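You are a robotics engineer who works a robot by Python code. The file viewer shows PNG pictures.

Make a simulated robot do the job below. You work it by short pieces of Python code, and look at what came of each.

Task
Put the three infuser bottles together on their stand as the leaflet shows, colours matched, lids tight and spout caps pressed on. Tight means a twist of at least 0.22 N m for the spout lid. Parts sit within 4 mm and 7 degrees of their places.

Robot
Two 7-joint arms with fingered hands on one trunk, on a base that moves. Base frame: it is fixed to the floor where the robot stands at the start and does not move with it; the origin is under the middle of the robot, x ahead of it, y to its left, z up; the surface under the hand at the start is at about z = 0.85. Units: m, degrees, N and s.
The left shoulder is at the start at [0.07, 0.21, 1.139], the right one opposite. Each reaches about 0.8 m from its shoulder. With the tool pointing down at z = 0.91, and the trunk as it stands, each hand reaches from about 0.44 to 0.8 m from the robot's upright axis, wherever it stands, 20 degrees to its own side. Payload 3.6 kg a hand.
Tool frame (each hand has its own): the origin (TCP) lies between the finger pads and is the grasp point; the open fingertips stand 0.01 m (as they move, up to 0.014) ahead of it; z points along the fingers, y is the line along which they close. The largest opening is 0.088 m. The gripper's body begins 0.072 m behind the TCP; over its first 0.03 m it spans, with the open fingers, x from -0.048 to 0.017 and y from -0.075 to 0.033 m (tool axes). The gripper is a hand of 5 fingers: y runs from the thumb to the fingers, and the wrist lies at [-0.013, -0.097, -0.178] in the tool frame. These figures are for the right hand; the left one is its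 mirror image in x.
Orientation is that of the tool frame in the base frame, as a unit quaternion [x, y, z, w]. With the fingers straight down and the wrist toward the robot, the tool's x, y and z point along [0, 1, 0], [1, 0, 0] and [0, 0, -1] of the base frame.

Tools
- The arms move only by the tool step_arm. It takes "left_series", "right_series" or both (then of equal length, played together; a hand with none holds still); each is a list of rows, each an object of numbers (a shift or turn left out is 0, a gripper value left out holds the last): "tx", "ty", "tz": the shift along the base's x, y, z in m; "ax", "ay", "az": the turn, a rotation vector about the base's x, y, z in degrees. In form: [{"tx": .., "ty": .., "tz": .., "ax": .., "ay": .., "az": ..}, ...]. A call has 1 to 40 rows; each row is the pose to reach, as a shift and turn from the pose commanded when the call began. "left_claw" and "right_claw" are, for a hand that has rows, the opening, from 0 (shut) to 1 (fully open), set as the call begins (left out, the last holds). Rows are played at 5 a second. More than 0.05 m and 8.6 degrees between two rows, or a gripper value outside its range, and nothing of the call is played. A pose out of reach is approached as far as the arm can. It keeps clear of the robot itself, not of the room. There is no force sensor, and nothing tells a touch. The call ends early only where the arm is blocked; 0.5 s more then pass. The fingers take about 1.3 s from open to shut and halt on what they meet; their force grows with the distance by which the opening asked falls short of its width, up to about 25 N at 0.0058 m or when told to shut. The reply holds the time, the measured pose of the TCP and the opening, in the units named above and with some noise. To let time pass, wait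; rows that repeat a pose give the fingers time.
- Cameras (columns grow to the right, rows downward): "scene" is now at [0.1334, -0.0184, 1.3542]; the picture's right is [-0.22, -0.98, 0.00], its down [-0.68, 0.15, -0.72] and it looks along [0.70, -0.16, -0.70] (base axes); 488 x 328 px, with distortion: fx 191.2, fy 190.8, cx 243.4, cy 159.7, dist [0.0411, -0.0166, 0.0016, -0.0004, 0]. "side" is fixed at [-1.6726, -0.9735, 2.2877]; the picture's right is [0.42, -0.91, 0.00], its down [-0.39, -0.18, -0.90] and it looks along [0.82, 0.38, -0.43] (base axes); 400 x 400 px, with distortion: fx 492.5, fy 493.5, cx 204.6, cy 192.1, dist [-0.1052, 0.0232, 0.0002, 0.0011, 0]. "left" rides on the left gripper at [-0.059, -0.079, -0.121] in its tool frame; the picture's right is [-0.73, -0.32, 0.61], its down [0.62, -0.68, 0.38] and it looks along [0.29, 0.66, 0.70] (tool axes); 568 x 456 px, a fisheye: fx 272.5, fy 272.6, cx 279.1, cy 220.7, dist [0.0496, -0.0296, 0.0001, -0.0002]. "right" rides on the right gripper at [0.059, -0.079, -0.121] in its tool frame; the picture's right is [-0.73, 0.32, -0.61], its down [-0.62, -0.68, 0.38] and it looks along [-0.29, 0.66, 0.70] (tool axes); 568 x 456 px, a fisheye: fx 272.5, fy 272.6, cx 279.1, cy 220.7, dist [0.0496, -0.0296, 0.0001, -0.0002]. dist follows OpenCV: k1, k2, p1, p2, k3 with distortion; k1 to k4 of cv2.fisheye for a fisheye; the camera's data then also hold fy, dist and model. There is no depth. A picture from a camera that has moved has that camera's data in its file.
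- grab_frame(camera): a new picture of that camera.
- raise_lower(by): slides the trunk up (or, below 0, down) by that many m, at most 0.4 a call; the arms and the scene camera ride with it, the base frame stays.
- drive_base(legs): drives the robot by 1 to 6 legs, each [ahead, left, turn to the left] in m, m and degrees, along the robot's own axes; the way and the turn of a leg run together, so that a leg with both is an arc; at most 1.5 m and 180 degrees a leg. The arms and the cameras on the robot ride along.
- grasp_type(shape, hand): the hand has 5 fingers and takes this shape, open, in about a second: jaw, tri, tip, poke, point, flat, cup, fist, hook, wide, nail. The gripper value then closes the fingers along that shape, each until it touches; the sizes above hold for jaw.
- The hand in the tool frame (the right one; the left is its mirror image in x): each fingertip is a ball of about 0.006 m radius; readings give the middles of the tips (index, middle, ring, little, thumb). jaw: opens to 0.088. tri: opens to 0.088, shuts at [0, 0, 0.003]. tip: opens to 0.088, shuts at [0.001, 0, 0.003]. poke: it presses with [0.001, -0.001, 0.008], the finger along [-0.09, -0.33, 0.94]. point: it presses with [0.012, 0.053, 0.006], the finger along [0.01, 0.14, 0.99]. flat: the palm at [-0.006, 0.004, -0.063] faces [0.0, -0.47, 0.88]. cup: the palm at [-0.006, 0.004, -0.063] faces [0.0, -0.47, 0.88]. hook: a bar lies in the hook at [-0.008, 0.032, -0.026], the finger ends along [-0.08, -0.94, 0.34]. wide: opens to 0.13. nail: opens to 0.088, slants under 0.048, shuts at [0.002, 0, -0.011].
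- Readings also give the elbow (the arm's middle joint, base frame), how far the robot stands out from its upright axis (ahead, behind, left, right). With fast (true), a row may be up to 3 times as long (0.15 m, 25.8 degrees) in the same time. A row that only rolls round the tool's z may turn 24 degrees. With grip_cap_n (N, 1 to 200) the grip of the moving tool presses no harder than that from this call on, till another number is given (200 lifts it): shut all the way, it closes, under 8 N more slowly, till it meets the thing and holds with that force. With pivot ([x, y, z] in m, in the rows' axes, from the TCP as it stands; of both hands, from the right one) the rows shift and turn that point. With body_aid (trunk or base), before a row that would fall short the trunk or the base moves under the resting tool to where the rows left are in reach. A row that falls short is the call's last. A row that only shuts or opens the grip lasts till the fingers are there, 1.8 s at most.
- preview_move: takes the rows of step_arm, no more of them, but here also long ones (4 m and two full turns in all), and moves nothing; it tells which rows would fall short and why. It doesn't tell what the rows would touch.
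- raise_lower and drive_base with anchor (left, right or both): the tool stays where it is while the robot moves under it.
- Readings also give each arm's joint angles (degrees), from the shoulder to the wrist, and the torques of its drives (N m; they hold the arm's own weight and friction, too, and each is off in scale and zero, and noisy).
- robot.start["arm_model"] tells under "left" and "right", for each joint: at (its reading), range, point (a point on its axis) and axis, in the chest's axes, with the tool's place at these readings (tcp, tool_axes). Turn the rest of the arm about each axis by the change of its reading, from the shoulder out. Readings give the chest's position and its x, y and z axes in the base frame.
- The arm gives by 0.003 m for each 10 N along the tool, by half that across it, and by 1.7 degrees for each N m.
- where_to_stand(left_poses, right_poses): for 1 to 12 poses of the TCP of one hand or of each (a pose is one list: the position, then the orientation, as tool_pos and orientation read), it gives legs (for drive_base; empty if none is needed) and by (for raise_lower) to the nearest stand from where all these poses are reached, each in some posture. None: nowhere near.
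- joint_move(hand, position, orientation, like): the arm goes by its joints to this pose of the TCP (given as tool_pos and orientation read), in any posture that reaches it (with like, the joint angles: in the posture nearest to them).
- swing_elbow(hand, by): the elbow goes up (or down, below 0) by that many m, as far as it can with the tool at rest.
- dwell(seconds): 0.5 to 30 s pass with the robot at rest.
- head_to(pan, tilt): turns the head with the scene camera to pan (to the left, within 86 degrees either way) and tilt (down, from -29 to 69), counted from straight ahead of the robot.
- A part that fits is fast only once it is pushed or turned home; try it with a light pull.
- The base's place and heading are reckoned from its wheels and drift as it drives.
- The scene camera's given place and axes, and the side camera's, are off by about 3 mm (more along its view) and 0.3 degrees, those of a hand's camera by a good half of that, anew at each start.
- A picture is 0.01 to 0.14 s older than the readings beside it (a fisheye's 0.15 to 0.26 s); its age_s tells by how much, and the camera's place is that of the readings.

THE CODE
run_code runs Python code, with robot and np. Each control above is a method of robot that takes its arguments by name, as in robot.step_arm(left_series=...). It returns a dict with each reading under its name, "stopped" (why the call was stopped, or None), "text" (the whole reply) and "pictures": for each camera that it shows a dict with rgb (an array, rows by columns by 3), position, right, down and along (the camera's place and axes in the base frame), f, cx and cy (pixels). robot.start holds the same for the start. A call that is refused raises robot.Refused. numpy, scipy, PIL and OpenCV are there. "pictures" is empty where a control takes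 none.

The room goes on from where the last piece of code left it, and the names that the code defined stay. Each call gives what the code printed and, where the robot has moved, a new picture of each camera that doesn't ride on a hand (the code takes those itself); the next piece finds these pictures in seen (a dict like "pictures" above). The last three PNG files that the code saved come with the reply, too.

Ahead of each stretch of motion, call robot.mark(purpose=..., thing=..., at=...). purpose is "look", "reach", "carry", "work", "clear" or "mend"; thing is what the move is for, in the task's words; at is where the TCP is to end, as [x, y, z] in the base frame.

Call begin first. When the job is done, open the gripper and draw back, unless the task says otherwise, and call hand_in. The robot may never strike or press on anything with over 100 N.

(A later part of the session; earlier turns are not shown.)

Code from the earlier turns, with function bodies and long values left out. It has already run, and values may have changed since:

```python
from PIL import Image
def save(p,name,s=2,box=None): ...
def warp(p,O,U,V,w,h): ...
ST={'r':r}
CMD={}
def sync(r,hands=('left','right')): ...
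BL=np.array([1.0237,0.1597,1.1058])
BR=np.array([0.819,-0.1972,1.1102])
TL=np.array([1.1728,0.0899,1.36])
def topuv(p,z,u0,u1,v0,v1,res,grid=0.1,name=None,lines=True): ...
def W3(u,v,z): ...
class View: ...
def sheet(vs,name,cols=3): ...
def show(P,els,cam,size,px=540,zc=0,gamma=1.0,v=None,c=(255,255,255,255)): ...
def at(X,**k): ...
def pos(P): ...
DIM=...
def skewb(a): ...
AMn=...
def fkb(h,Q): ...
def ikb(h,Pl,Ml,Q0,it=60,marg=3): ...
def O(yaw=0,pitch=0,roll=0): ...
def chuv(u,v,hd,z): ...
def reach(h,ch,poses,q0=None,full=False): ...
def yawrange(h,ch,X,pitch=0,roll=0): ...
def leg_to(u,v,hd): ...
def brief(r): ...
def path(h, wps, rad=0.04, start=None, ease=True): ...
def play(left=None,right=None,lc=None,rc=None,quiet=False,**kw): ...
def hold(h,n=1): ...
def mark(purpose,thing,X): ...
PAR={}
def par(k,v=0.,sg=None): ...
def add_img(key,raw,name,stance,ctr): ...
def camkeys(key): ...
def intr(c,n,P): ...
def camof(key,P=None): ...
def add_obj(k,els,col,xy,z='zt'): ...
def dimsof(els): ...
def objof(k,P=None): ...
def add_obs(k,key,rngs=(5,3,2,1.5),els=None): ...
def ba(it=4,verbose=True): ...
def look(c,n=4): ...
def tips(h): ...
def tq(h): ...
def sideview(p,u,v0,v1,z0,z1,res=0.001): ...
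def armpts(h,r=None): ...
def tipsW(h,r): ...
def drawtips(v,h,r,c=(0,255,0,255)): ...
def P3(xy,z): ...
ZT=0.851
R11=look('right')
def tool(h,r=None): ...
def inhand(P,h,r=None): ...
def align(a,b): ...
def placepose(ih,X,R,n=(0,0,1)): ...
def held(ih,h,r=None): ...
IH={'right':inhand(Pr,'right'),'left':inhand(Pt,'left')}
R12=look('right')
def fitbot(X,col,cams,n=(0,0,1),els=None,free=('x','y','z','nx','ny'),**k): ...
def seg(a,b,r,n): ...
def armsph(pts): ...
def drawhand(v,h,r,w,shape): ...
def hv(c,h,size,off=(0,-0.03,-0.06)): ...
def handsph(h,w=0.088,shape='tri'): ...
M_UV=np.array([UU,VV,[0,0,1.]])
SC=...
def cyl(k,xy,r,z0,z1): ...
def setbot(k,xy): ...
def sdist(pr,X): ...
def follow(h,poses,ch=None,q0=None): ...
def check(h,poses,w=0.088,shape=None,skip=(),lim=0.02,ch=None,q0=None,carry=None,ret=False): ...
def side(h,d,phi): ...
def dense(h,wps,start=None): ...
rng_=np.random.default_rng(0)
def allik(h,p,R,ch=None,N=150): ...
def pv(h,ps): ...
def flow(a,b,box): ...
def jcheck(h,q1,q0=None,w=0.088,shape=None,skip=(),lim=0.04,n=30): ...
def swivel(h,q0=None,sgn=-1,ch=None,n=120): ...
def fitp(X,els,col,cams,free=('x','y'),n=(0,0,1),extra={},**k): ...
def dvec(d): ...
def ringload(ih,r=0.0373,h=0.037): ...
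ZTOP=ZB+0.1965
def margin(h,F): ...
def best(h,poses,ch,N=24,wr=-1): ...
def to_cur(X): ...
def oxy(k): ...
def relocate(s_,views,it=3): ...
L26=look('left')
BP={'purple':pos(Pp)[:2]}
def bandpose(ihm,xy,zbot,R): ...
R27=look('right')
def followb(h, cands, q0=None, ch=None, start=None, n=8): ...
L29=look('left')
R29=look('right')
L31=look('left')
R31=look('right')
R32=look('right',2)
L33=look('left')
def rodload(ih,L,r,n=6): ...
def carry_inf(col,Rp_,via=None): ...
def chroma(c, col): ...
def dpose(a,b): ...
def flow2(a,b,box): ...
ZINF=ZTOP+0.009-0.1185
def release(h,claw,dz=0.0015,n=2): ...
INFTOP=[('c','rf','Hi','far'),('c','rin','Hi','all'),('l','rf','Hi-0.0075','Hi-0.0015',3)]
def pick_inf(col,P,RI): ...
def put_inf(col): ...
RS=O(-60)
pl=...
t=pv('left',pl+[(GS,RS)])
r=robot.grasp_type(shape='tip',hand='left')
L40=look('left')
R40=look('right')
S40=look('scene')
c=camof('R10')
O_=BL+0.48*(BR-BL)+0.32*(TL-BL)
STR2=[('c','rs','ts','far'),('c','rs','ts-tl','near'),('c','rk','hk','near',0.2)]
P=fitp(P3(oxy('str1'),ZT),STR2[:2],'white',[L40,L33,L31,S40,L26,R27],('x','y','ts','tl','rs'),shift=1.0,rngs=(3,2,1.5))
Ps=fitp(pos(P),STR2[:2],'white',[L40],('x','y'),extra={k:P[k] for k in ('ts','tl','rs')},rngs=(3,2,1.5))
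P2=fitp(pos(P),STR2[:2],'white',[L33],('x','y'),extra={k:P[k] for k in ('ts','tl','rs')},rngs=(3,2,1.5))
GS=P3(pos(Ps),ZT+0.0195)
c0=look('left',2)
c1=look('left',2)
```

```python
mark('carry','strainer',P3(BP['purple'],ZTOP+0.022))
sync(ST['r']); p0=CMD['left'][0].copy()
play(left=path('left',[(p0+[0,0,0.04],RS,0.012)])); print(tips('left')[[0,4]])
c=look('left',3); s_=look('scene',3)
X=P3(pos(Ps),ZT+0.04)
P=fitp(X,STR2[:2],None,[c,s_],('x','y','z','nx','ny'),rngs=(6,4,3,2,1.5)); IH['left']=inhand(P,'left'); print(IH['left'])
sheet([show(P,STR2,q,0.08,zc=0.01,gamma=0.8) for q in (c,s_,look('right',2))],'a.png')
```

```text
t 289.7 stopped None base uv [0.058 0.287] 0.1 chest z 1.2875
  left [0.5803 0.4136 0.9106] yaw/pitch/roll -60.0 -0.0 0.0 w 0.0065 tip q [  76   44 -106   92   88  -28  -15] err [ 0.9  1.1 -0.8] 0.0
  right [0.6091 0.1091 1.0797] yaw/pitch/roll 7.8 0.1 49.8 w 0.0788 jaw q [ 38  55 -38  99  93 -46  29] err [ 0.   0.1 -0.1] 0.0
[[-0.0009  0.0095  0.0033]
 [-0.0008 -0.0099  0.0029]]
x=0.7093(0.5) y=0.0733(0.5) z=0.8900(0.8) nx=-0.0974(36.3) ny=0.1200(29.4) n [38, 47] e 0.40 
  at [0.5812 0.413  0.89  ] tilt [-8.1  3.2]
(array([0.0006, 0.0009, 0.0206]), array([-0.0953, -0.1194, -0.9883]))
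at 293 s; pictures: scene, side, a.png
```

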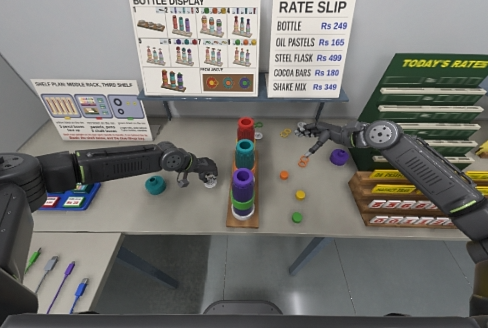

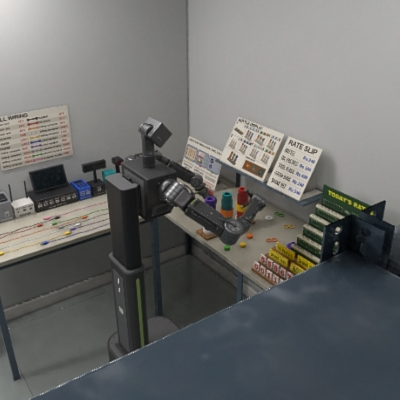

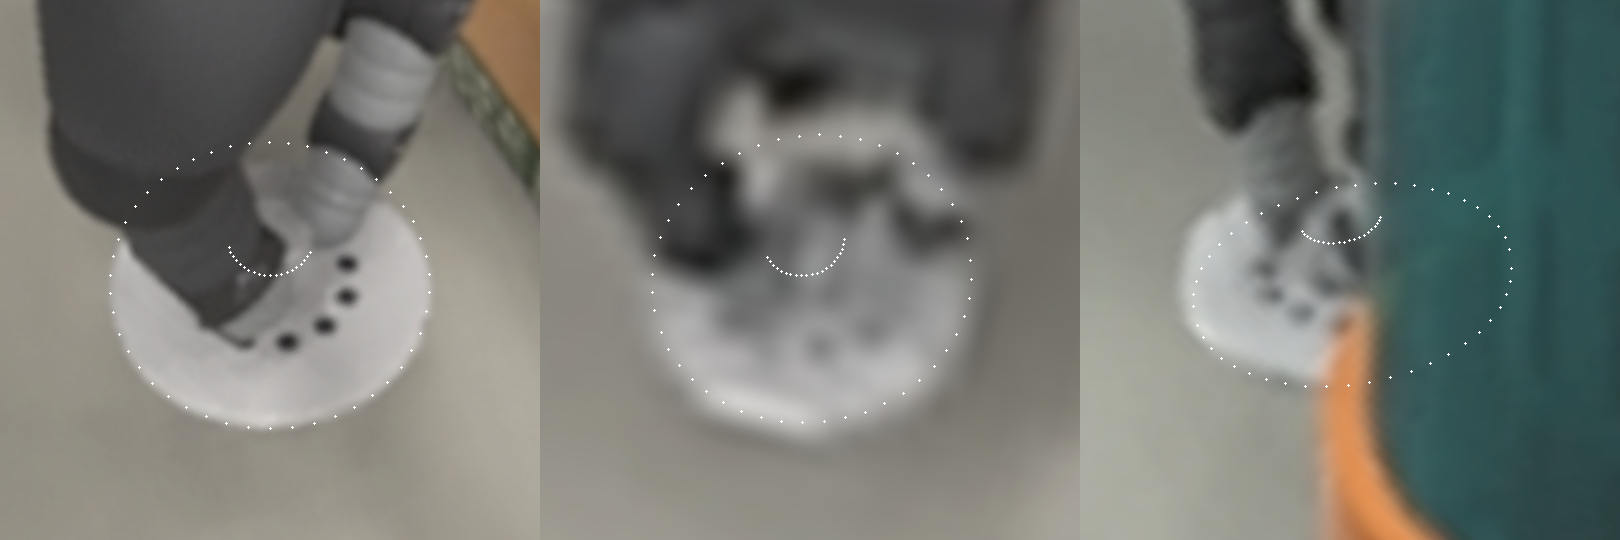

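```python
ZFL=ZTOP+0.009
IH['left']=(np.array([0.0005,0.0,0.0205]),np.array([0,0,-1.]))
BP['purple']=W3(0.4835,0.2906,0)[:2]
p,R=placepose(IH['left'],P3(BP['purple'],ZFL+0.006),O(-65))
pl=path('left',[(P3(CMD['left'][0],1.11)+W3(-0.02,0,0),RS,0.035),(p+[0,0,0.025],R,0.03),(p,R,0.01)],rad=0.025)
SC.pop('str1',None); check('left',pl,w=0.012,lim=0.03,carry=(np.array([[0,0,0.012]]),np.array([0.024])))
play(left=pl); print(tips('left')[[0,4]])
cs=[look(c) for c in ('left','scene','right')]
X,n=held(IH['left'],'left'); P=at(X,**DIM)
sheet([show(P,STR2,q,0.08,zc=0.0,gamma=0.8).circ(P3(BP['purple'],ZFL),0.0268,c=(0,255,0,255)) for q in cs],'a.png')
```

```text
left 14 rows; ik fails [] q end [98, 38, -101, 121, 79, -47, 23] | purple.inf:load -10@13, purple.neck:load -1@13, purple:load 26@13
t 298.8 stopped None base uv [0.058 0.287] 0.1 chest z 1.2898
  left [0.4813 0.2892 1.1006] yaw/pitch/roll -64.7 -0.1 -0.1 w 0.0066 tip q [  97   38 -100  122   77  -48   24] err [-1.8 -1.2 -0.4] 0.3
  right [0.6091 0.1087 1.0797] yaw/pitch/roll 7.8 0.1 49.8 w 0.0788 jaw q [ 38  55 -38  99  93 -46  29] err [ 0.  -0.2 -0.1] 0.0
[[-0.0009  0.0095  0.0033]
 [-0.0008 -0.0099  0.0029]]
at 302 s; pictures: scene, side, a.png
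```

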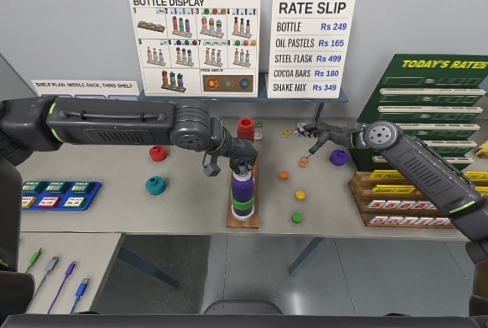

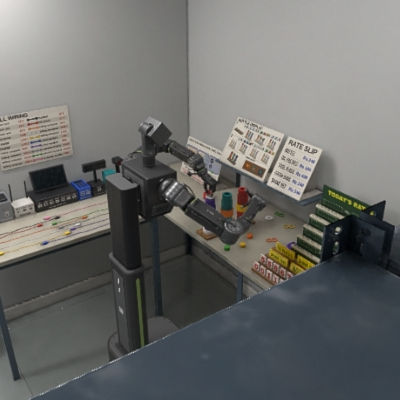

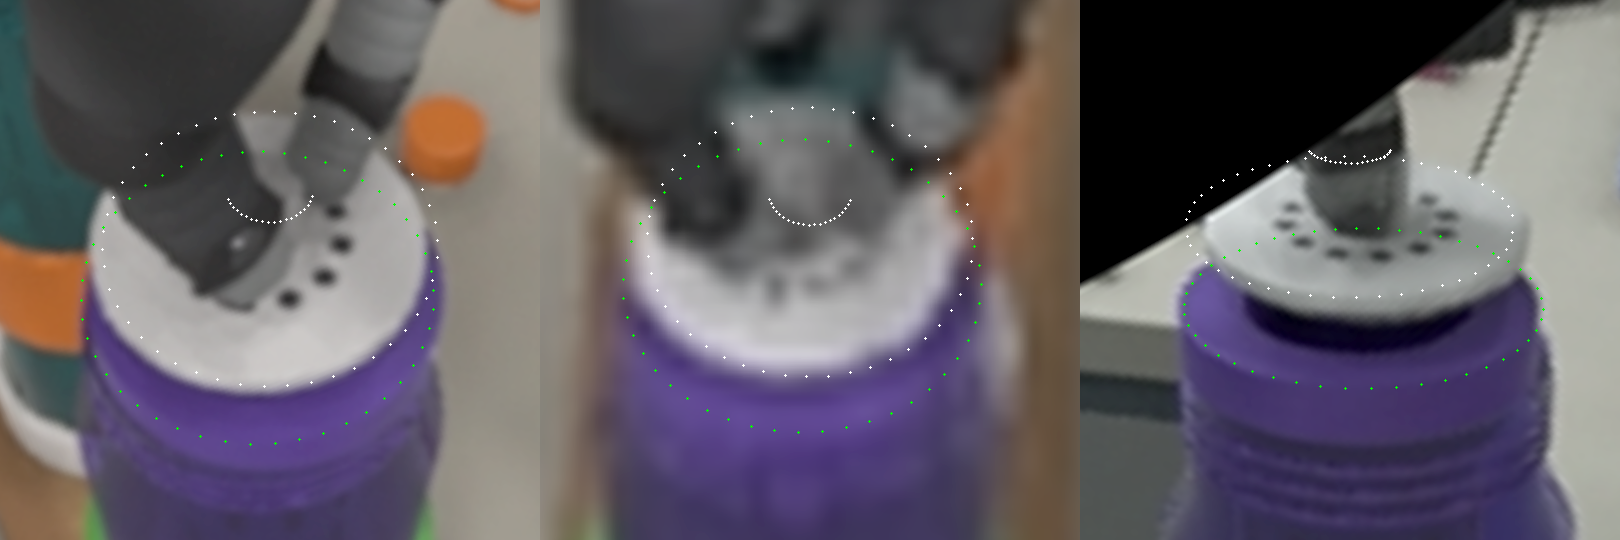

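```python
sync(ST['r']); p=CMD['left'][0]+W3(-0.0005,-0.0006,-0.0095); R=CMD['left'][1]
play(left=path('left',[(p,R,0.003)])); print(tips('left')[[0,4]])
cs=[look(c,3) for c in ('left','scene','right')]
mark('clear','strainer',p+[0,0,0.04])
release('left',0.3,0.0005)
cs+=[look(c,3) for c in ('left','scene','right')]
sheet([View(q,P3(BP['purple'],ZFL),0.08,540,gamma=0.8) for q in cs],'a.png')
```

```text
t 305.7 stopped None base uv [0.058 0.287] 0.1 chest z 1.2898
  left [0.482  0.2895 1.0908] yaw/pitch/roll -64.7 -0.1 -0.1 w 0.0061 tip q [  96   38 -100  121   76  -47   24] err [ 1.2  0.9 -0.3] 0.0
  right [0.6091 0.1087 1.0797] yaw/pitch/roll 7.8 0.1 49.8 w 0.0788 jaw q [ 38  55 -38  99  93 -46  29] err [0. 0. 0.] 0.0
[[-0.0009  0.0095  0.0033]
 [-0.0008 -0.01    0.0018]]
at 313 s; pictures: scene, side, a.png
```

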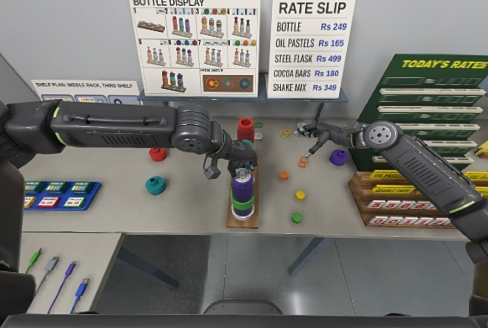

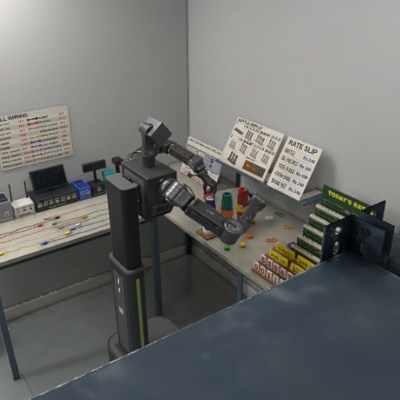

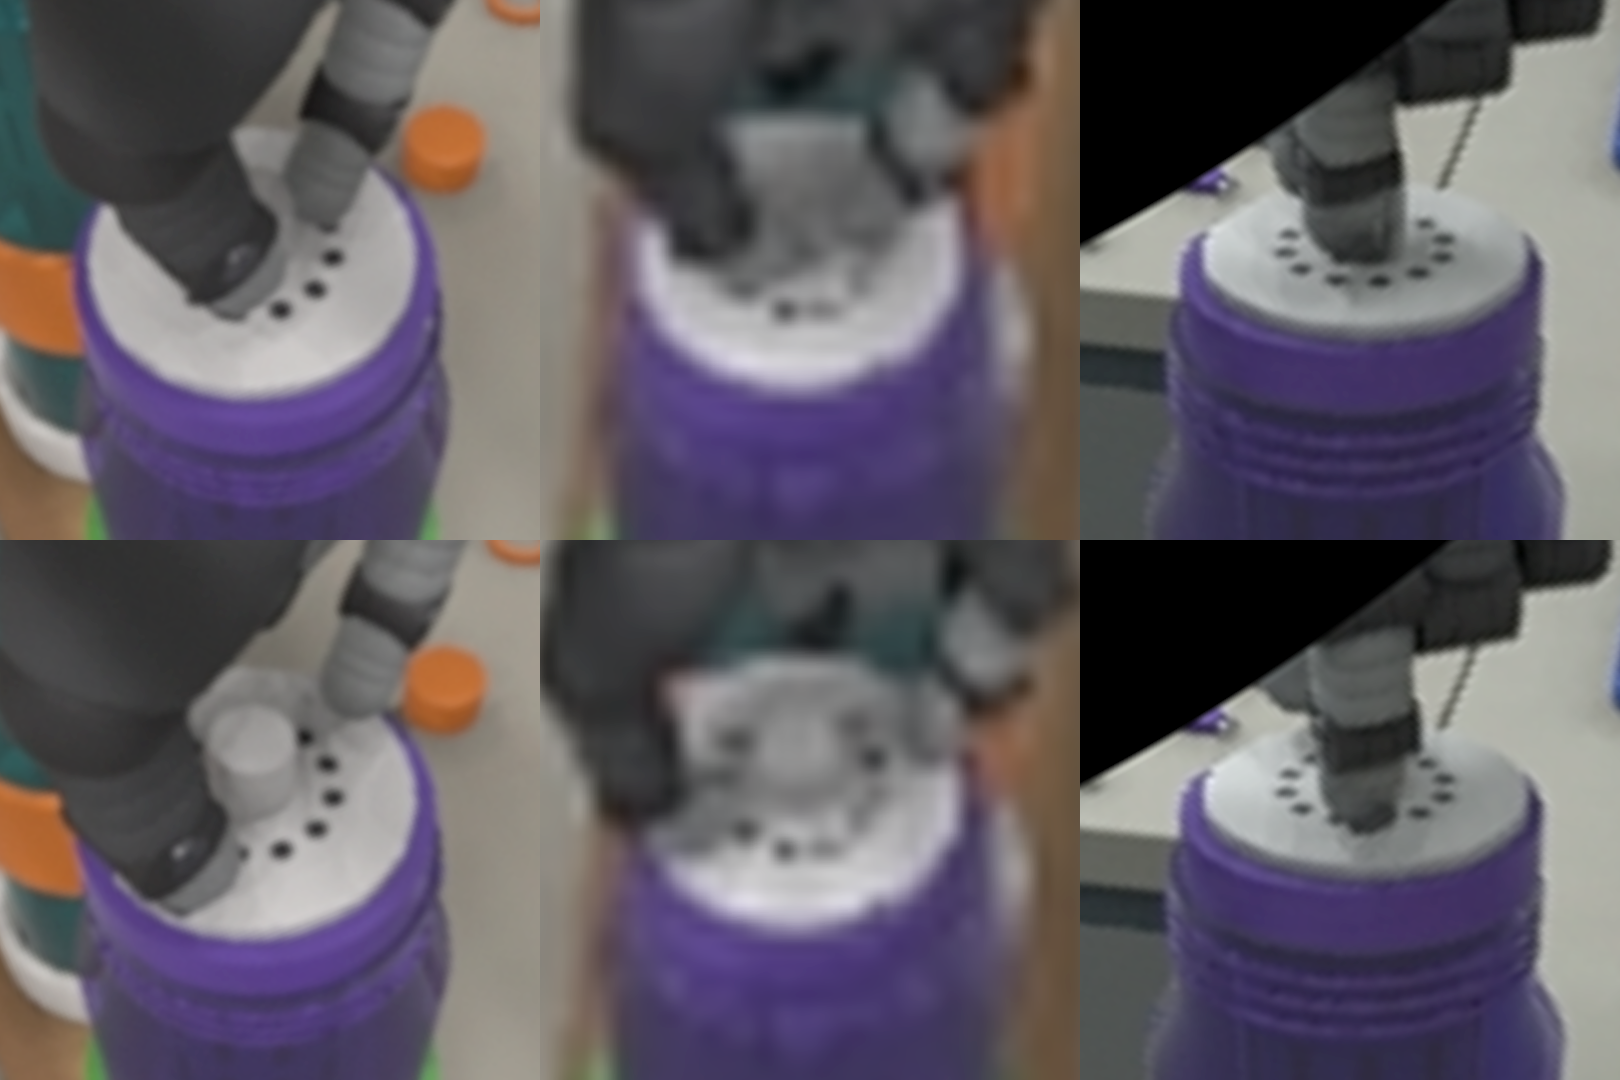

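```python
import inspect
names=['O','side','dvec','P3','oxy','tool','tips','tq','armpts','sync','brief','path','play','hold','release','mark','leg_to','pv','check','cyl','setbot','follow','followb','margin','jcheck','reach','yawrange','allik','best','chest','chuv','swivel','look','save','View','sheet','show','topuv','drawtips','proj','ray','hit','tri','vcam','fit','fitp','fitbot','at','pos','axis_of','inhand','held','placepose','relocate','W3','uv']
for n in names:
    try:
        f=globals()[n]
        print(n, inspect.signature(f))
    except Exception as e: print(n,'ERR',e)
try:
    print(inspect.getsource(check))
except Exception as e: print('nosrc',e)
print(SC.keys())
print(ST['r']['text'])
```

```text
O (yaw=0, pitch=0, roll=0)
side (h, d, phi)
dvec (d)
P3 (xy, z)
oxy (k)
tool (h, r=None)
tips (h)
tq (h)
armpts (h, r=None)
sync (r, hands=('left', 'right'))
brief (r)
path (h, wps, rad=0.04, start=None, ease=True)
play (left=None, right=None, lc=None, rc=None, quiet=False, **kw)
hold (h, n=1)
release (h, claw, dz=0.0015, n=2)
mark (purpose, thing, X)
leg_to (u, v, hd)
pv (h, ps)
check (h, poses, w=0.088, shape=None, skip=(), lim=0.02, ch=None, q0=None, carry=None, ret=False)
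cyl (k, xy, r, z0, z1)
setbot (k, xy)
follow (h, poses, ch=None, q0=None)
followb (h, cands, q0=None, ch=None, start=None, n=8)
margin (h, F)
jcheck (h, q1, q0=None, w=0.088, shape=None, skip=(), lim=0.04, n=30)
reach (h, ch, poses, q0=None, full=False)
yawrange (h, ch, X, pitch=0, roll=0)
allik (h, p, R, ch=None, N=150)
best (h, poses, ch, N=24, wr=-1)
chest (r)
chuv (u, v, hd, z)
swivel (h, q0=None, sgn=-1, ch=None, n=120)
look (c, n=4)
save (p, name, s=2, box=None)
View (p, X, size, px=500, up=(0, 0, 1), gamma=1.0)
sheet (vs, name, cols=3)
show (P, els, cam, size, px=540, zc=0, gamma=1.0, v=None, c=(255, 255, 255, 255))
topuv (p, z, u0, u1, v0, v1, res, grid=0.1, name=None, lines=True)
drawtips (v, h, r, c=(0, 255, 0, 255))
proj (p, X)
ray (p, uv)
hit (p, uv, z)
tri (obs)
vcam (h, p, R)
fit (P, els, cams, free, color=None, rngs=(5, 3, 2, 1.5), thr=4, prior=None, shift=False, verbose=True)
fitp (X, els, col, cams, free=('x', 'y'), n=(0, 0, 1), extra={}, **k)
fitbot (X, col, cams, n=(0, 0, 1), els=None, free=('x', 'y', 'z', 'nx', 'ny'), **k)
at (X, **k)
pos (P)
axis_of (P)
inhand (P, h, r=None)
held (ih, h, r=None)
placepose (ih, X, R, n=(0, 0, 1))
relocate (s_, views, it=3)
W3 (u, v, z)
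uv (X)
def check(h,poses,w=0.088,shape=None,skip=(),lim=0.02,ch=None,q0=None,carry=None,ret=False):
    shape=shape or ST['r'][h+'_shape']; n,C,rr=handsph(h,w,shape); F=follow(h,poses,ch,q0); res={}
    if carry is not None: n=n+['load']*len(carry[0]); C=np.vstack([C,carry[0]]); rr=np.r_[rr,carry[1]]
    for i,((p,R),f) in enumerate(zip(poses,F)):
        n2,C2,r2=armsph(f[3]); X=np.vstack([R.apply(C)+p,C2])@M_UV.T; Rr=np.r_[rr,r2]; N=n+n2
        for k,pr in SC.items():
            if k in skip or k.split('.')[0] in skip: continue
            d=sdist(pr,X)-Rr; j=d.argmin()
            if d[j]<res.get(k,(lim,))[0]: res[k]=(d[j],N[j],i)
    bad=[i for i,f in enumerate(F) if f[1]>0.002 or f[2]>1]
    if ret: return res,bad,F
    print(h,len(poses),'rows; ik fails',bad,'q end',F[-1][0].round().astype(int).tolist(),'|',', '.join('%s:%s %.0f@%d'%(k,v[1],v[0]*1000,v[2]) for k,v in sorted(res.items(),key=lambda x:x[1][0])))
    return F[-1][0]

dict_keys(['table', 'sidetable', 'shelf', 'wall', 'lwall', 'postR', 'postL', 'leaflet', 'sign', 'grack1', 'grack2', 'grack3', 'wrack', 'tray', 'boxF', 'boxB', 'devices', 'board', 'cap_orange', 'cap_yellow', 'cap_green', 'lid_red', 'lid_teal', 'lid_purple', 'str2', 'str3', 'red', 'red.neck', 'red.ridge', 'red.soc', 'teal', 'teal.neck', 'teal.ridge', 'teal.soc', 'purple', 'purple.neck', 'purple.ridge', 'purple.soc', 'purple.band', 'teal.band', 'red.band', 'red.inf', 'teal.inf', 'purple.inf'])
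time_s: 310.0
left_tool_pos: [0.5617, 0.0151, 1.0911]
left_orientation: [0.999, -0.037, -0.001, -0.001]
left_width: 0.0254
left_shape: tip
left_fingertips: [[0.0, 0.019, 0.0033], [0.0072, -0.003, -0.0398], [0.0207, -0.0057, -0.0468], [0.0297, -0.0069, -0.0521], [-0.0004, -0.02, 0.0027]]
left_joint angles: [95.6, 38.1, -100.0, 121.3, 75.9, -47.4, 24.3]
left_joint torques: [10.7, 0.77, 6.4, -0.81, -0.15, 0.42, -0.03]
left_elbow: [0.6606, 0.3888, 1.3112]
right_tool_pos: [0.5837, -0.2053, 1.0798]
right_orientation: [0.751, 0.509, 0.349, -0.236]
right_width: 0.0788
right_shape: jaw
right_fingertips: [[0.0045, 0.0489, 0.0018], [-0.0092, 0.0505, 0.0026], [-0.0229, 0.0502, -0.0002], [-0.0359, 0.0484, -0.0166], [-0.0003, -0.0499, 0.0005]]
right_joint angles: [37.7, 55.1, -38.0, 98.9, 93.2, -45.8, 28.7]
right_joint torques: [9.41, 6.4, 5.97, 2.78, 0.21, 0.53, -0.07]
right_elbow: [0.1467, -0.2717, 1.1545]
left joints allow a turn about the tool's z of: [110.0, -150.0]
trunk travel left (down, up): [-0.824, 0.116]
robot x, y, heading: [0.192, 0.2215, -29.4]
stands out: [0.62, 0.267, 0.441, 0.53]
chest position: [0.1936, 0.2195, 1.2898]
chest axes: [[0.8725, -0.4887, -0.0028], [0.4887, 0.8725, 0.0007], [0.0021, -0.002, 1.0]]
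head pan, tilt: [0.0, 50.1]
at 313 s; pictures: none, as the robot has not moved
```

```python
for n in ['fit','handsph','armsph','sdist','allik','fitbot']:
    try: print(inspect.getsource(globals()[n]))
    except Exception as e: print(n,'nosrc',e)
print(SC)
print(DIM)
for n in ['LID','CAP','STR','STR2','INFTOP','BOTU']:
    print(n, globals()[n])
for c in ['scene','left','right','side']:
    p=look(c,2)
    if c!='side': save(p,c+'.png',2)
```

```text
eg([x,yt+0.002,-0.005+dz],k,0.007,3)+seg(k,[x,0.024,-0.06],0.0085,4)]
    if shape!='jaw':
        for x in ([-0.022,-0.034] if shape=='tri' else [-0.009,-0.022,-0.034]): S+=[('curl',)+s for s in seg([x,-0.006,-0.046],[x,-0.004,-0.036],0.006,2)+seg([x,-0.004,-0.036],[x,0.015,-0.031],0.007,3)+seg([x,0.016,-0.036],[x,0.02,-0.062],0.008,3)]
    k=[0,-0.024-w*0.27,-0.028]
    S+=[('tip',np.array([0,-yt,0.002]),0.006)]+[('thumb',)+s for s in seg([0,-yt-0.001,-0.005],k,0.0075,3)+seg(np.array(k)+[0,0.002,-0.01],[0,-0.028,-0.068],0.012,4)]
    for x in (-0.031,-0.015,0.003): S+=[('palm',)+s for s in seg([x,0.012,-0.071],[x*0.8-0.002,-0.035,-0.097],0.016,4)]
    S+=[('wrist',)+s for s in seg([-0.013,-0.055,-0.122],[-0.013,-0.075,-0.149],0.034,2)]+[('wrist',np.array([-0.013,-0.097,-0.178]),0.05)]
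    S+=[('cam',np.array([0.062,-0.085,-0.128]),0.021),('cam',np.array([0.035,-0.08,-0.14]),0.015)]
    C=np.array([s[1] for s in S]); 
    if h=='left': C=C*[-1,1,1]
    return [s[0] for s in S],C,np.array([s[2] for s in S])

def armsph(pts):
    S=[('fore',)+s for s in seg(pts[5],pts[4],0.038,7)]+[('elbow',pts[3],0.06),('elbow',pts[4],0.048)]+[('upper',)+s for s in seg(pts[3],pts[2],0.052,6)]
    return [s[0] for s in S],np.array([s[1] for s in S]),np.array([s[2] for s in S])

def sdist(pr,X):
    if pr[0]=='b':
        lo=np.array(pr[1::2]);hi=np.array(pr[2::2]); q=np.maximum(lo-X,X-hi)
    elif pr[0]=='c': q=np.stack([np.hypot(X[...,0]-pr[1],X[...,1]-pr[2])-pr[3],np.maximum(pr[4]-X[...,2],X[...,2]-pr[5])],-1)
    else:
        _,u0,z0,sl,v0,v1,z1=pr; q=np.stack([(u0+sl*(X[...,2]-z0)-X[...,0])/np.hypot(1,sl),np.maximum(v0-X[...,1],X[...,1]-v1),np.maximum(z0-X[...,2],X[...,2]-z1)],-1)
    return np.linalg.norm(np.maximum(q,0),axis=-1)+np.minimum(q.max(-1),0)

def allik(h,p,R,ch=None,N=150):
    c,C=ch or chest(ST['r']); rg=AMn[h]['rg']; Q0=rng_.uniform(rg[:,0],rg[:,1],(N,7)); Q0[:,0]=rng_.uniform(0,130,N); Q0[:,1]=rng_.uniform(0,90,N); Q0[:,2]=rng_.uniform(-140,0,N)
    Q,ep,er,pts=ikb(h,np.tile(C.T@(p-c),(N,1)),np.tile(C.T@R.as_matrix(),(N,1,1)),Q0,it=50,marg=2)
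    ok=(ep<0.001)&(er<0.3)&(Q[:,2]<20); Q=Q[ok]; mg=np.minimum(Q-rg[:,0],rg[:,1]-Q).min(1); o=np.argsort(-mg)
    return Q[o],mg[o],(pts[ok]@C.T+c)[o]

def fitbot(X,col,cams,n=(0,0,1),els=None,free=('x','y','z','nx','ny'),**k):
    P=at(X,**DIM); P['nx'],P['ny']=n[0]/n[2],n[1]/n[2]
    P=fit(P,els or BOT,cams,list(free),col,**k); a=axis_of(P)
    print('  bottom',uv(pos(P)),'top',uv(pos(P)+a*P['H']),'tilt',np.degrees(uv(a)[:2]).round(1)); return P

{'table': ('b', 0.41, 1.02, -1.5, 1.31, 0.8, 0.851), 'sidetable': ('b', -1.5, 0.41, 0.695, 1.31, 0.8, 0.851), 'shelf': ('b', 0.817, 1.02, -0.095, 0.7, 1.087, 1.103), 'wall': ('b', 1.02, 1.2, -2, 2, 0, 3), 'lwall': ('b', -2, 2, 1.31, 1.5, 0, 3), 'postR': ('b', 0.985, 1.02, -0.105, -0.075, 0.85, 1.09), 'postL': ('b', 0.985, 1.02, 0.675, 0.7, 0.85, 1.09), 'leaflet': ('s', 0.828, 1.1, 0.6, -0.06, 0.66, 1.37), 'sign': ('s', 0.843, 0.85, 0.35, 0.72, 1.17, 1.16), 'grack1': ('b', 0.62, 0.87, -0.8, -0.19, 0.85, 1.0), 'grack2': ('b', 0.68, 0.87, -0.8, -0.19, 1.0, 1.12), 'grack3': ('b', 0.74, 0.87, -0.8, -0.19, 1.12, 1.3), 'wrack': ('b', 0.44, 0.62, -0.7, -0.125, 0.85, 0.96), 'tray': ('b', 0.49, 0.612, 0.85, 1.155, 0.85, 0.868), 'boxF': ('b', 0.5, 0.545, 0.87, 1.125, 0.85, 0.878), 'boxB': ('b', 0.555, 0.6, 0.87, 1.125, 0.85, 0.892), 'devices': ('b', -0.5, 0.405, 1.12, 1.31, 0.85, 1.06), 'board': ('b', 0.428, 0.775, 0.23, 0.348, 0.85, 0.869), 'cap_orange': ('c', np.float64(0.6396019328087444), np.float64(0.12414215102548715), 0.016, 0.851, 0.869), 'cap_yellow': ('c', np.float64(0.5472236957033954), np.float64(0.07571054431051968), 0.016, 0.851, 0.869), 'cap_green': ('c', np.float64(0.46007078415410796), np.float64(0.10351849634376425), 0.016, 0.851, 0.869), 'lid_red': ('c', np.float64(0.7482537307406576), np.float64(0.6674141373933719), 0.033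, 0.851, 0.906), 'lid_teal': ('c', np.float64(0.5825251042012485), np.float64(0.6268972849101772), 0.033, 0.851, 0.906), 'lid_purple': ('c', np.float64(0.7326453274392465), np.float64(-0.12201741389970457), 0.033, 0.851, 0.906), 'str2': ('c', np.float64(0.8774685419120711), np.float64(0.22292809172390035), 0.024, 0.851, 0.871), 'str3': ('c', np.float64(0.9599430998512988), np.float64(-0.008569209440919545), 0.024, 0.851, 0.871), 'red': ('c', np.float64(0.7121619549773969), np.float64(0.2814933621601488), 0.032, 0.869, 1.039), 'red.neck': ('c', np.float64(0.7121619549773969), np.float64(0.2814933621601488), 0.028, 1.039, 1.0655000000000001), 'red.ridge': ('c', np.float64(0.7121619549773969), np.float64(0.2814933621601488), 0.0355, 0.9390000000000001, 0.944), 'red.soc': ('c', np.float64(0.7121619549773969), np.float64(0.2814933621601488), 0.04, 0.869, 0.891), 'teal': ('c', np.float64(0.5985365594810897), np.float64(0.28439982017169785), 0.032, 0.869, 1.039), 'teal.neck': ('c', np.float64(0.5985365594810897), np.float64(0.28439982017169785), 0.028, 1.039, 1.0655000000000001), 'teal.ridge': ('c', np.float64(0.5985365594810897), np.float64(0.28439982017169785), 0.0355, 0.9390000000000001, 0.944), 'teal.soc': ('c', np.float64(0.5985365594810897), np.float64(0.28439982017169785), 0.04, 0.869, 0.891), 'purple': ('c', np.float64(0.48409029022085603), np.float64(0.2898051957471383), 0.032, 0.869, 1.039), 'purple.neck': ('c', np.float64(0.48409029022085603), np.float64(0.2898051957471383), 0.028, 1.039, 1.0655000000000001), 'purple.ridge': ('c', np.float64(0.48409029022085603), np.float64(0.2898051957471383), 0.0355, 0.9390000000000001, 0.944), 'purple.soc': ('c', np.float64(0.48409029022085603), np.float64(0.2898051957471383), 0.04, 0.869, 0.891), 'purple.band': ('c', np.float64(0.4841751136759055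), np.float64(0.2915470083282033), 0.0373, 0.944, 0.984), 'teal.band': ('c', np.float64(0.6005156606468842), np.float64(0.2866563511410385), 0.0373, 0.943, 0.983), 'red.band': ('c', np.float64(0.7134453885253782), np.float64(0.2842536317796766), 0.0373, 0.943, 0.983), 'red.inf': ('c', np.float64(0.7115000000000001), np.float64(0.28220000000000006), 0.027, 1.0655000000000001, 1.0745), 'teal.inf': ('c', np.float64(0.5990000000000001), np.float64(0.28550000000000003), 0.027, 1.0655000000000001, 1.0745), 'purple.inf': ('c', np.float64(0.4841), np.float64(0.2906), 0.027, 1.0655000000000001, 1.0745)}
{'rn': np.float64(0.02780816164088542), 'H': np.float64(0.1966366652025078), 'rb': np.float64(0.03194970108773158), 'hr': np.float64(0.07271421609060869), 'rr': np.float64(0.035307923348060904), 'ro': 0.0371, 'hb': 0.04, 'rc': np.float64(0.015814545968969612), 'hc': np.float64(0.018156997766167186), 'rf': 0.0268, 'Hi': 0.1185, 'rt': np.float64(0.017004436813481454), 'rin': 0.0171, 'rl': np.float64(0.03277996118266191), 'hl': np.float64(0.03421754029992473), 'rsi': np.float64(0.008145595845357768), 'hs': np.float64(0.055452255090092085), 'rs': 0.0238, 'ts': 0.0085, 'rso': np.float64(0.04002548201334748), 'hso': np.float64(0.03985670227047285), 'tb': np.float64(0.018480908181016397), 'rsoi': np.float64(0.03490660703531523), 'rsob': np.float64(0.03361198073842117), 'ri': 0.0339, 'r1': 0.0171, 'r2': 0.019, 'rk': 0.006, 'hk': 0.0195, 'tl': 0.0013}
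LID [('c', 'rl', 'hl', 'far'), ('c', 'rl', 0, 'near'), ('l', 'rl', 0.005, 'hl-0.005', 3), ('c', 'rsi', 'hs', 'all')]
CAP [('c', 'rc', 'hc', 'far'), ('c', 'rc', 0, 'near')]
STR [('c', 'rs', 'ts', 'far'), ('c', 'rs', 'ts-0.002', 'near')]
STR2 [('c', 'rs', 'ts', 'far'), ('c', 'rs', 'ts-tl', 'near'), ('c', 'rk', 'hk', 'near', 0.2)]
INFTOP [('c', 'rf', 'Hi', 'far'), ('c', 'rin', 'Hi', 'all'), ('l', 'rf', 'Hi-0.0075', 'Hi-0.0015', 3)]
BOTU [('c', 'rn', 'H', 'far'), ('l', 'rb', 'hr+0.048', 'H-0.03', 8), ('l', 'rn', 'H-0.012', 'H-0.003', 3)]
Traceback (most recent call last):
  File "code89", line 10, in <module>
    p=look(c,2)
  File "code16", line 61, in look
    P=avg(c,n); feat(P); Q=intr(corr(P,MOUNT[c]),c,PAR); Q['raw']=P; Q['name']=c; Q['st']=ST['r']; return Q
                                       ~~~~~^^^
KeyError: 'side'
at 318 s; pictures: scene.png, left.png, right.png
```

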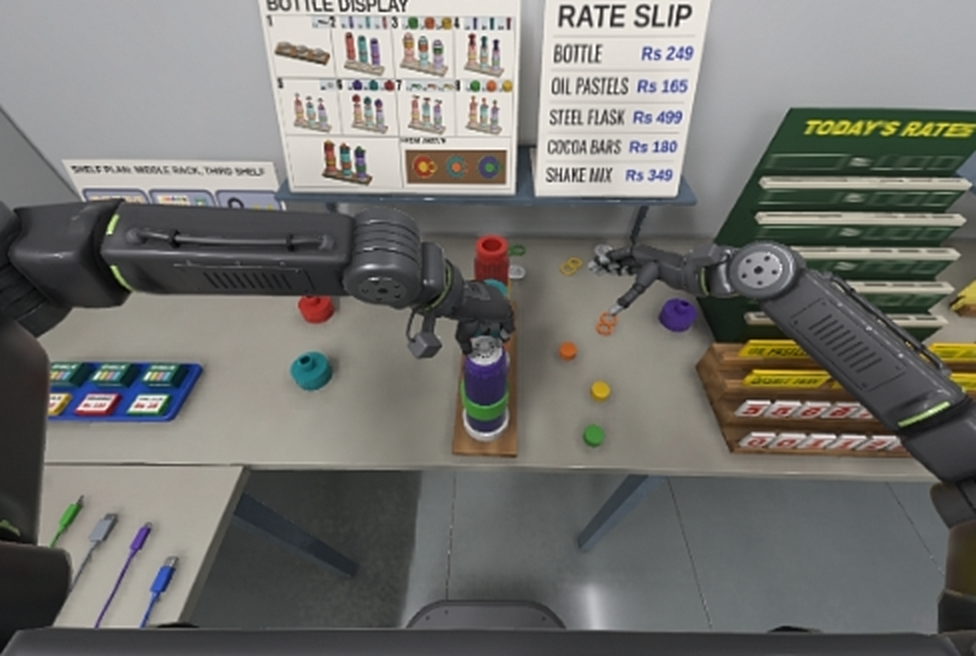

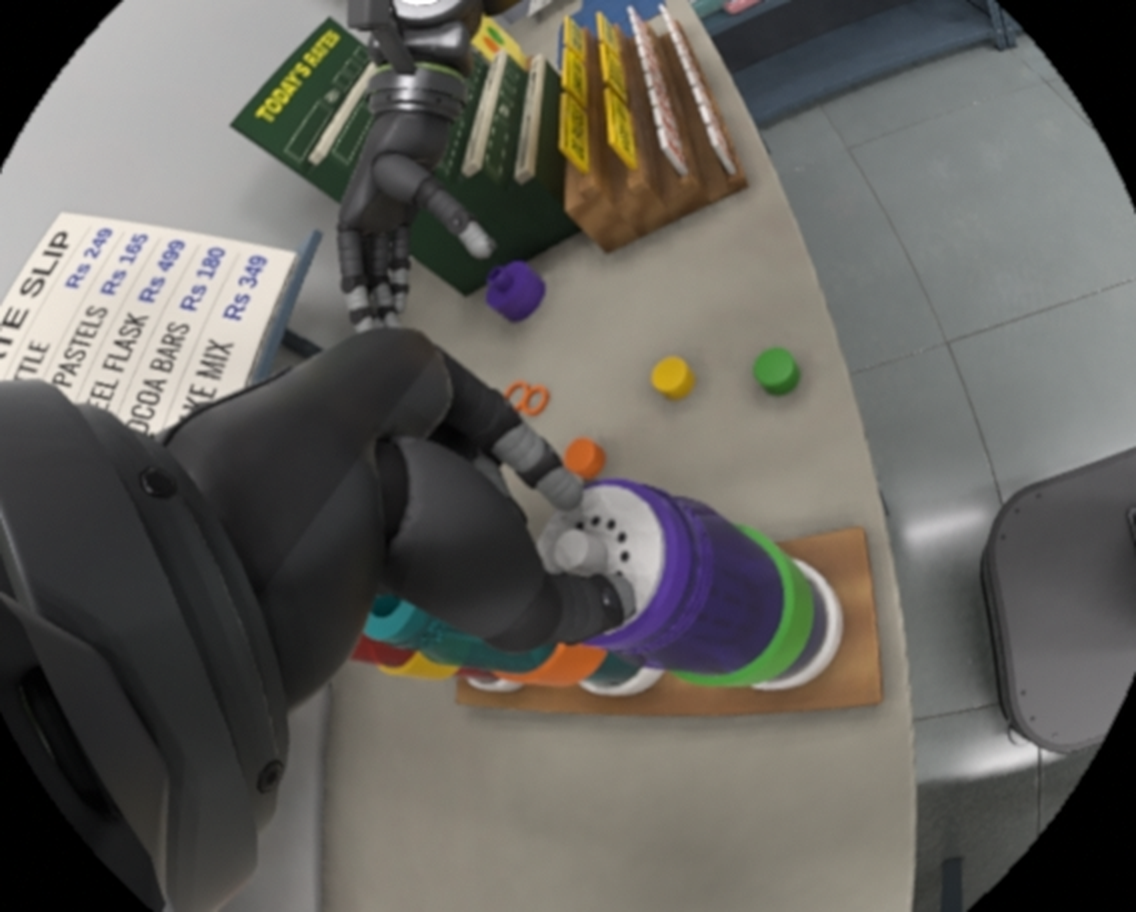

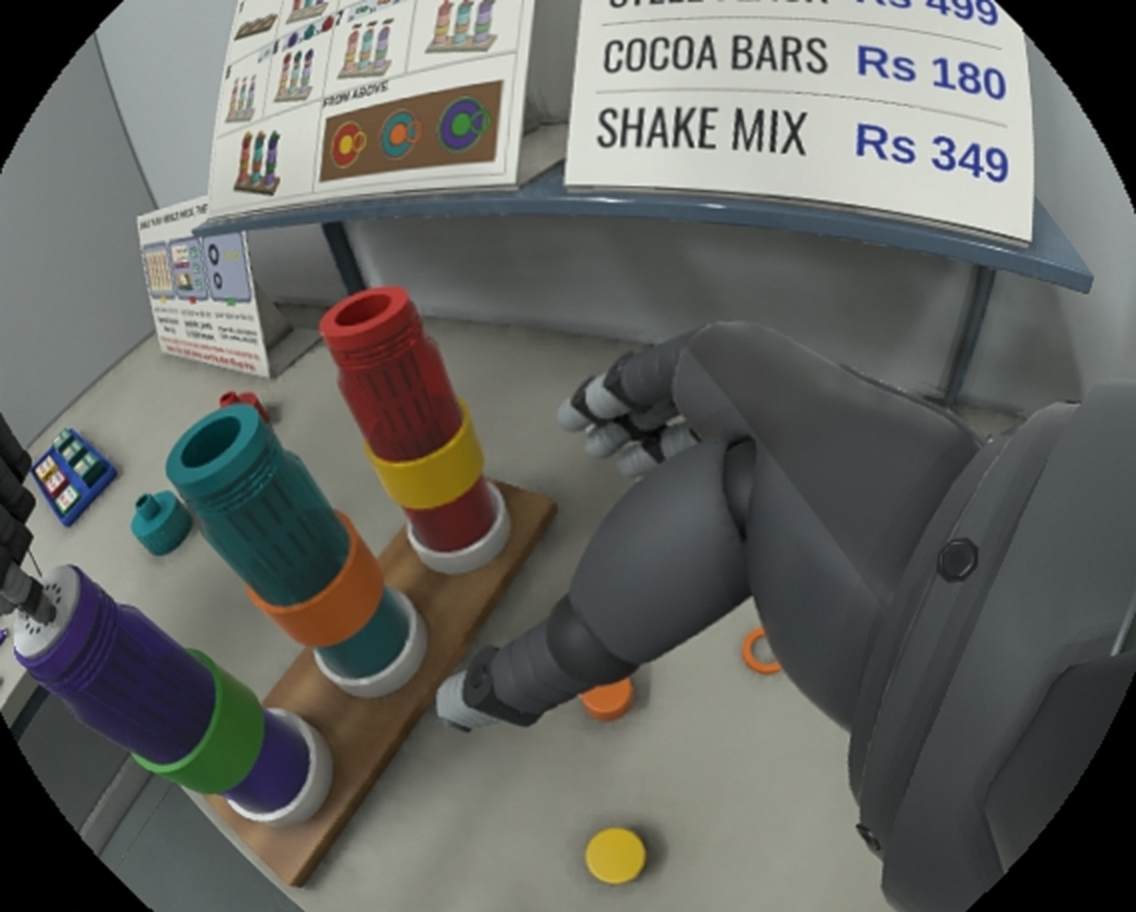

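```python
import time
def coll(h,Q,ch,w=0.03,shape='tip',skip=(),keys=None):
    # min clearance for batch of joint vectors
    c,C=ch; P,M,pts,_=fkb(h,Q); P=P@C.T+c; M=C@M; pts=pts@C.T+c; nm,Cs,rr=handsph(h,w,shape)
    XH=np.einsum('nij,kj->nki',M,Cs)+P[:,None]
    t7=np.linspace(0,1,7)[None,:,None]; t6=np.linspace(0,1,6)[None,:,None]
    XA=np.concatenate([pts[:,5,None]*(1-t7)+pts[:,4,None]*t7,pts[:,3,None],pts[:,4,None],pts[:,3,None]*(1-t6)+pts[:,2,None]*t6],1)
    ra=np.r_[[0.038]*7,0.06,0.048,[0.052]*6]
    X=np.concatenate([XH,XA],1)@M_UV.T; Rr=np.r_[rr,ra]; fing=np.array([n in('tip','finger','thumb') for n in nm]+[False]*len(ra))
    out=np.full(len(Q),1.0); who=np.array(['']*len(Q),dtype=object)
    for k,pr in SC.items():
        if k in skip or k.split('.')[0] in skip or (keys and k not in keys): continue
        d=sdist(pr,X)-Rr
        if k=='table': d=d[:,~fing]
        d=d.min(1); who[d<out]=k; out=np.minimum(out,d)
    return out,who
def feas(h,poses,ch,N=8,w=0.03,shape='tip',skip=(),need=0.012,keys=None):
    c,C=ch; rg=AMn[h]['rg']; n=len(poses)
    Q0=np.c_[rng_.uniform(0,130,N),rng_.uniform(0,80,N),rng_.uniform(-130,0,N),rng_.uniform(30,130,N),rng_.uniform(-40,110,N),rng_.uniform(-70,-10,N),rng_.uniform(-40,140,N)]
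    Pl=np.repeat([C.T@(p-c) for p,R in poses],N,0); Ml=np.repeat([C.T@R.as_matrix() for p,R in poses],N,0)
    Q,ep,er,pts=ikb(h,Pl,Ml,np.tile(Q0,(n,1)),it=26,marg=1)
    mg=np.minimum(Q-rg[:,0],rg[:,1]-Q).min(1); ok=(ep<0.001)&(er<0.4)&(Q[:,2]<20)&(Q[:,5]<0)
    cl=np.full(len(Q),-1.); 
    if ok.any(): cl[ok]=coll(h,Q[ok],ch,w,shape,skip,keys)[0]
    sc=np.where(ok&(cl>need),mg,-1).reshape(n,N); j=sc.argmax(1)
    return sc.max(1),Q.reshape(n,N,7)[np.arange(n),j],cl.reshape(n,N)[np.arange(n),j]
for k,c in (('red',(0.7122,0.2824)),('teal',(0.599,0.2855)),('purple',(0.4835,0.2906))): print(k,BP[k] if k in BP else None)
t0=time.time()
GL=W3(0.9655,0.226,ZT+0.004); 
for st in [(0.14,0.29,0),(0.18,0.29,0),(0.22,0.26,0),(0.14,0.29,20),(0.18,0.2,15),(0.14,0.2,30)]:
  for z in (1.05,1.15,1.25):
    ch=chuv(*st,z)
    s1=feas('right',[(GL,O(13,0,r)) for r in (-30,-20,-10,0,10,20,30,40)],ch,skip=('str2',))[0]
    print(st,z,'green',s1.round().astype(int))
print(time.time()-t0)
p=robot.grab_frame(camera='side')['pictures']['side']; save(p,'side.png',2.5)
```

```text
red [ 0.7582 -0.1047]
teal [ 0.6619 -0.0465]
purple [0.5639 0.0148]
(0.14, 0.29, 0) 1.05 green [-1 -1 -1 -1 -1 -1 -1 -1]
(0.14, 0.29, 0) 1.15 green [-1 -1 -1 -1 -1 -1 -1 -1]
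(0.14, 0.29, 0) 1.25 green [-1 -1 -1 -1 -1 -1 -1 -1]
(0.18, 0.29, 0) 1.05 green [-1 -1 -1 -1 -1 -1 -1 -1]
(0.18, 0.29, 0) 1.15 green [-1 -1 -1 -1 -1 -1 -1 -1]
(0.18, 0.29, 0) 1.25 green [-1 -1 -1 -1 -1 -1 -1 -1]
(0.22, 0.26, 0) 1.05 green [-1 -1 -1 -1 -1 -1 -1 -1]
(0.22, 0.26, 0) 1.15 green [-1 -1 -1 -1 -1 -1 -1 -1]
(0.22, 0.26, 0) 1.25 green [-1 -1 -1 -1 -1 -1 -1 -1]
(0.14, 0.29, 20) 1.05 green [-1 -1 -1 -1 -1 -1 -1 -1]
(0.14, 0.29, 20) 1.15 green [-1 -1 -1 -1 -1 -1 -1 -1]
(0.14, 0.29, 20) 1.25 green [-1 -1 -1 -1 -1 -1 -1 -1]
(0.18, 0.2, 15) 1.05 green [-1 -1 -1 -1 -1 -1 -1 -1]
(0.18, 0.2, 15) 1.15 green [-1 -1 -1 -1 -1 -1 -1 -1]
(0.18, 0.2, 15) 1.25 green [-1 -1 -1 -1 -1 -1 -1 -1]
(0.14, 0.2, 30) 1.05 green [-1 -1 -1 -1 -1 -1 -1 -1]
(0.14, 0.2, 30) 1.15 green [-1 -1 -1 -1 -1 -1 -1 -1]
(0.14, 0.2, 30) 1.25 green [-1 -1 -1 -1 -1 -1 -1 -1]
2.3773701190948486
at 320 s; pictures: side.png
```

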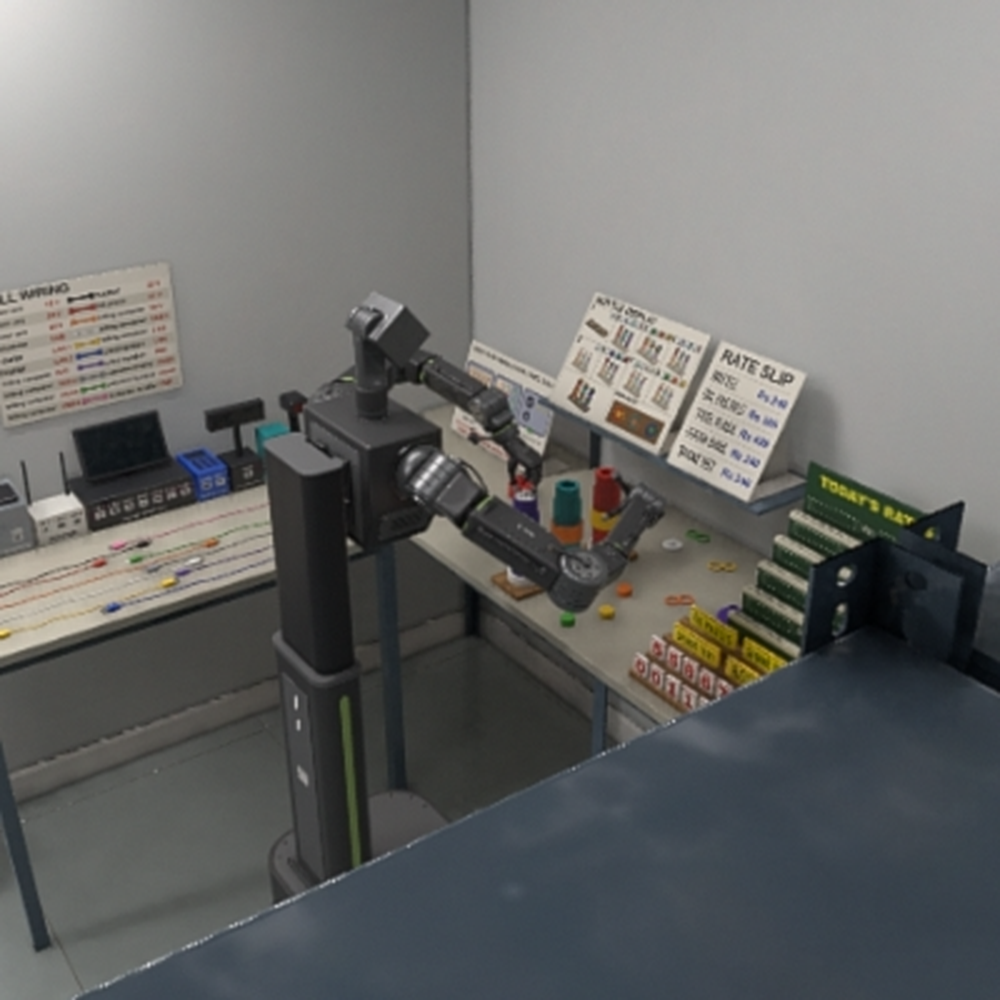

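```python
def why(h,poses,ch,N=10,w=0.03,shape='tip',skip=()):
    s,Q,cl=feas(h,poses,ch,N,w,shape,skip,need=-1)
    c,C=ch; out=[]
    for (p,R),m,q in zip(poses,s,Q):
        if m<0: out.append('noIK'); continue
        P,M,pts,_=fkb(h,q[None]); pts=pts[0]@C.T+c; nm,Cs,rr=handsph(h,w,shape); n2,C2,r2=armsph(pts)
        X=np.vstack([R.apply(Cs)+p,C2])@M_UV.T; Rr=np.r_[rr,r2]; Nn=nm+n2; res=[]
        for k,pr in SC.items():
            if k in skip or k.split('.')[0] in skip: continue
            d=sdist(pr,X)-Rr
            if k=='table': d=np.where([n in('tip','finger','thumb') for n in Nn],1,d)
            j=d.argmin()
            if d[j]<0.025: res.append('%s:%s %.0f'%(k,Nn[j],d[j]*1000))
        out.append('m%d q%s %s'%(m,q.round().astype(int).tolist(),', '.join(res)))
    return out
for st in [(0.18,0.29,0),(0.23,0.24,0),(0.18,0.24,20)]:
  for z in (1.05,1.15):
    ch=chuv(*st,z); rs=(-30,-15,0,15,30)
    for r,o in zip(rs,why('right',[(GL,O(13,0,r)) for r in rs],ch,skip=('str2',))): print(st,z,r,o)
```

```text
(0.18, 0.29, 0) 1.05 -30 noIK
(0.18, 0.29, 0) 1.05 -15 noIK
(0.18, 0.29, 0) 1.05 0 noIK
(0.18, 0.29, 0) 1.05 15 noIK
(0.18, 0.29, 0) 1.05 30 noIK
(0.18, 0.29, 0) 1.15 -30 noIK
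(0.18, 0.29, 0) 1.15 -15 noIK
(0.18, 0.29, 0) 1.15 0 noIK
(0.18, 0.29, 0) 1.15 15 noIK
(0.18, 0.29, 0) 1.15 30 noIK
(0.23, 0.24, 0) 1.05 -30 noIK
(0.23, 0.24, 0) 1.05 -15 noIK
(0.23, 0.24, 0) 1.05 0 m16 q[88, -6, -90, 20, 80, -52, 16] shelf:wrist 4, wall:finger 7, leaflet:wrist 17
(0.23, 0.24, 0) 1.05 15 m17 q[91, -2, -113, 20, 122, -45, 8] table:curl 18, shelf:wrist 13, wall:finger 6
(0.23, 0.24, 0) 1.05 30 noIK
(0.23, 0.24, 0) 1.15 -30 noIK
(0.23, 0.24, 0) 1.15 -15 noIK
(0.23, 0.24, 0) 1.15 0 noIK
(0.23, 0.24, 0) 1.15 15 noIK
(0.23, 0.24, 0) 1.15 30 noIK
(0.18, 0.24, 20) 1.05 -30 m18 q[94, 17, -111, 41, 62, -63, 34] shelf:wrist 21, wall:finger 10
(0.18, 0.24, 20) 1.05 -15 m21 q[92, 24, -100, 45, 65, -59, 33] shelf:wrist 7, wall:finger 9, leaflet:wrist 20
(0.18, 0.24, 20) 1.05 0 m26 q[89, 30, -91, 46, 73, -55, 29] shelf:wrist 4, wall:finger 7, leaflet:wrist 17
(0.18, 0.24, 20) 1.05 15 m30 q[85, 33, -83, 44, 85, -50, 23] table:curl 18, shelf:wrist 13, wall:finger 6
(0.18, 0.24, 20) 1.05 30 m35 q[82, 35, -82, 40, 105, -46, 12] table:curl 7, wall:finger 4
(0.18, 0.24, 20) 1.15 -30 m24 q[83, 10, -119, 27, 66, -52, 36] shelf:fore 14, wall:finger 10, leaflet:fore 17, red:fore 15, red.neck:fore 16, red.inf:fore 18
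(0.18, 0.24, 20) 1.15 -15 m33 q[84, 19, -109, 36, 69, -47, 36] shelf:fore 0, wall:finger 9, leaflet:fore 6
(0.18, 0.24, 20) 1.15 0 m35 q[84, 25, -109, 38, 86, -39, 29] shelf:fore -4, wall:finger 7, leaflet:fore 1
(0.18, 0.24, 20) 1.15 15 m32 q[80, 28, -99, 34, 103, -36, 14] table:curl 18, shelf:fore 4, wall:finger 6, leaflet:fore 13
(0.18, 0.24, 20) 1.15 30 m19 q[74, 26, -84, 21, 121, -40, -8] table:curl 7, shelf:fore 25, wall:finger 4
at 320 s; pictures: none, as the robot has not moved
```

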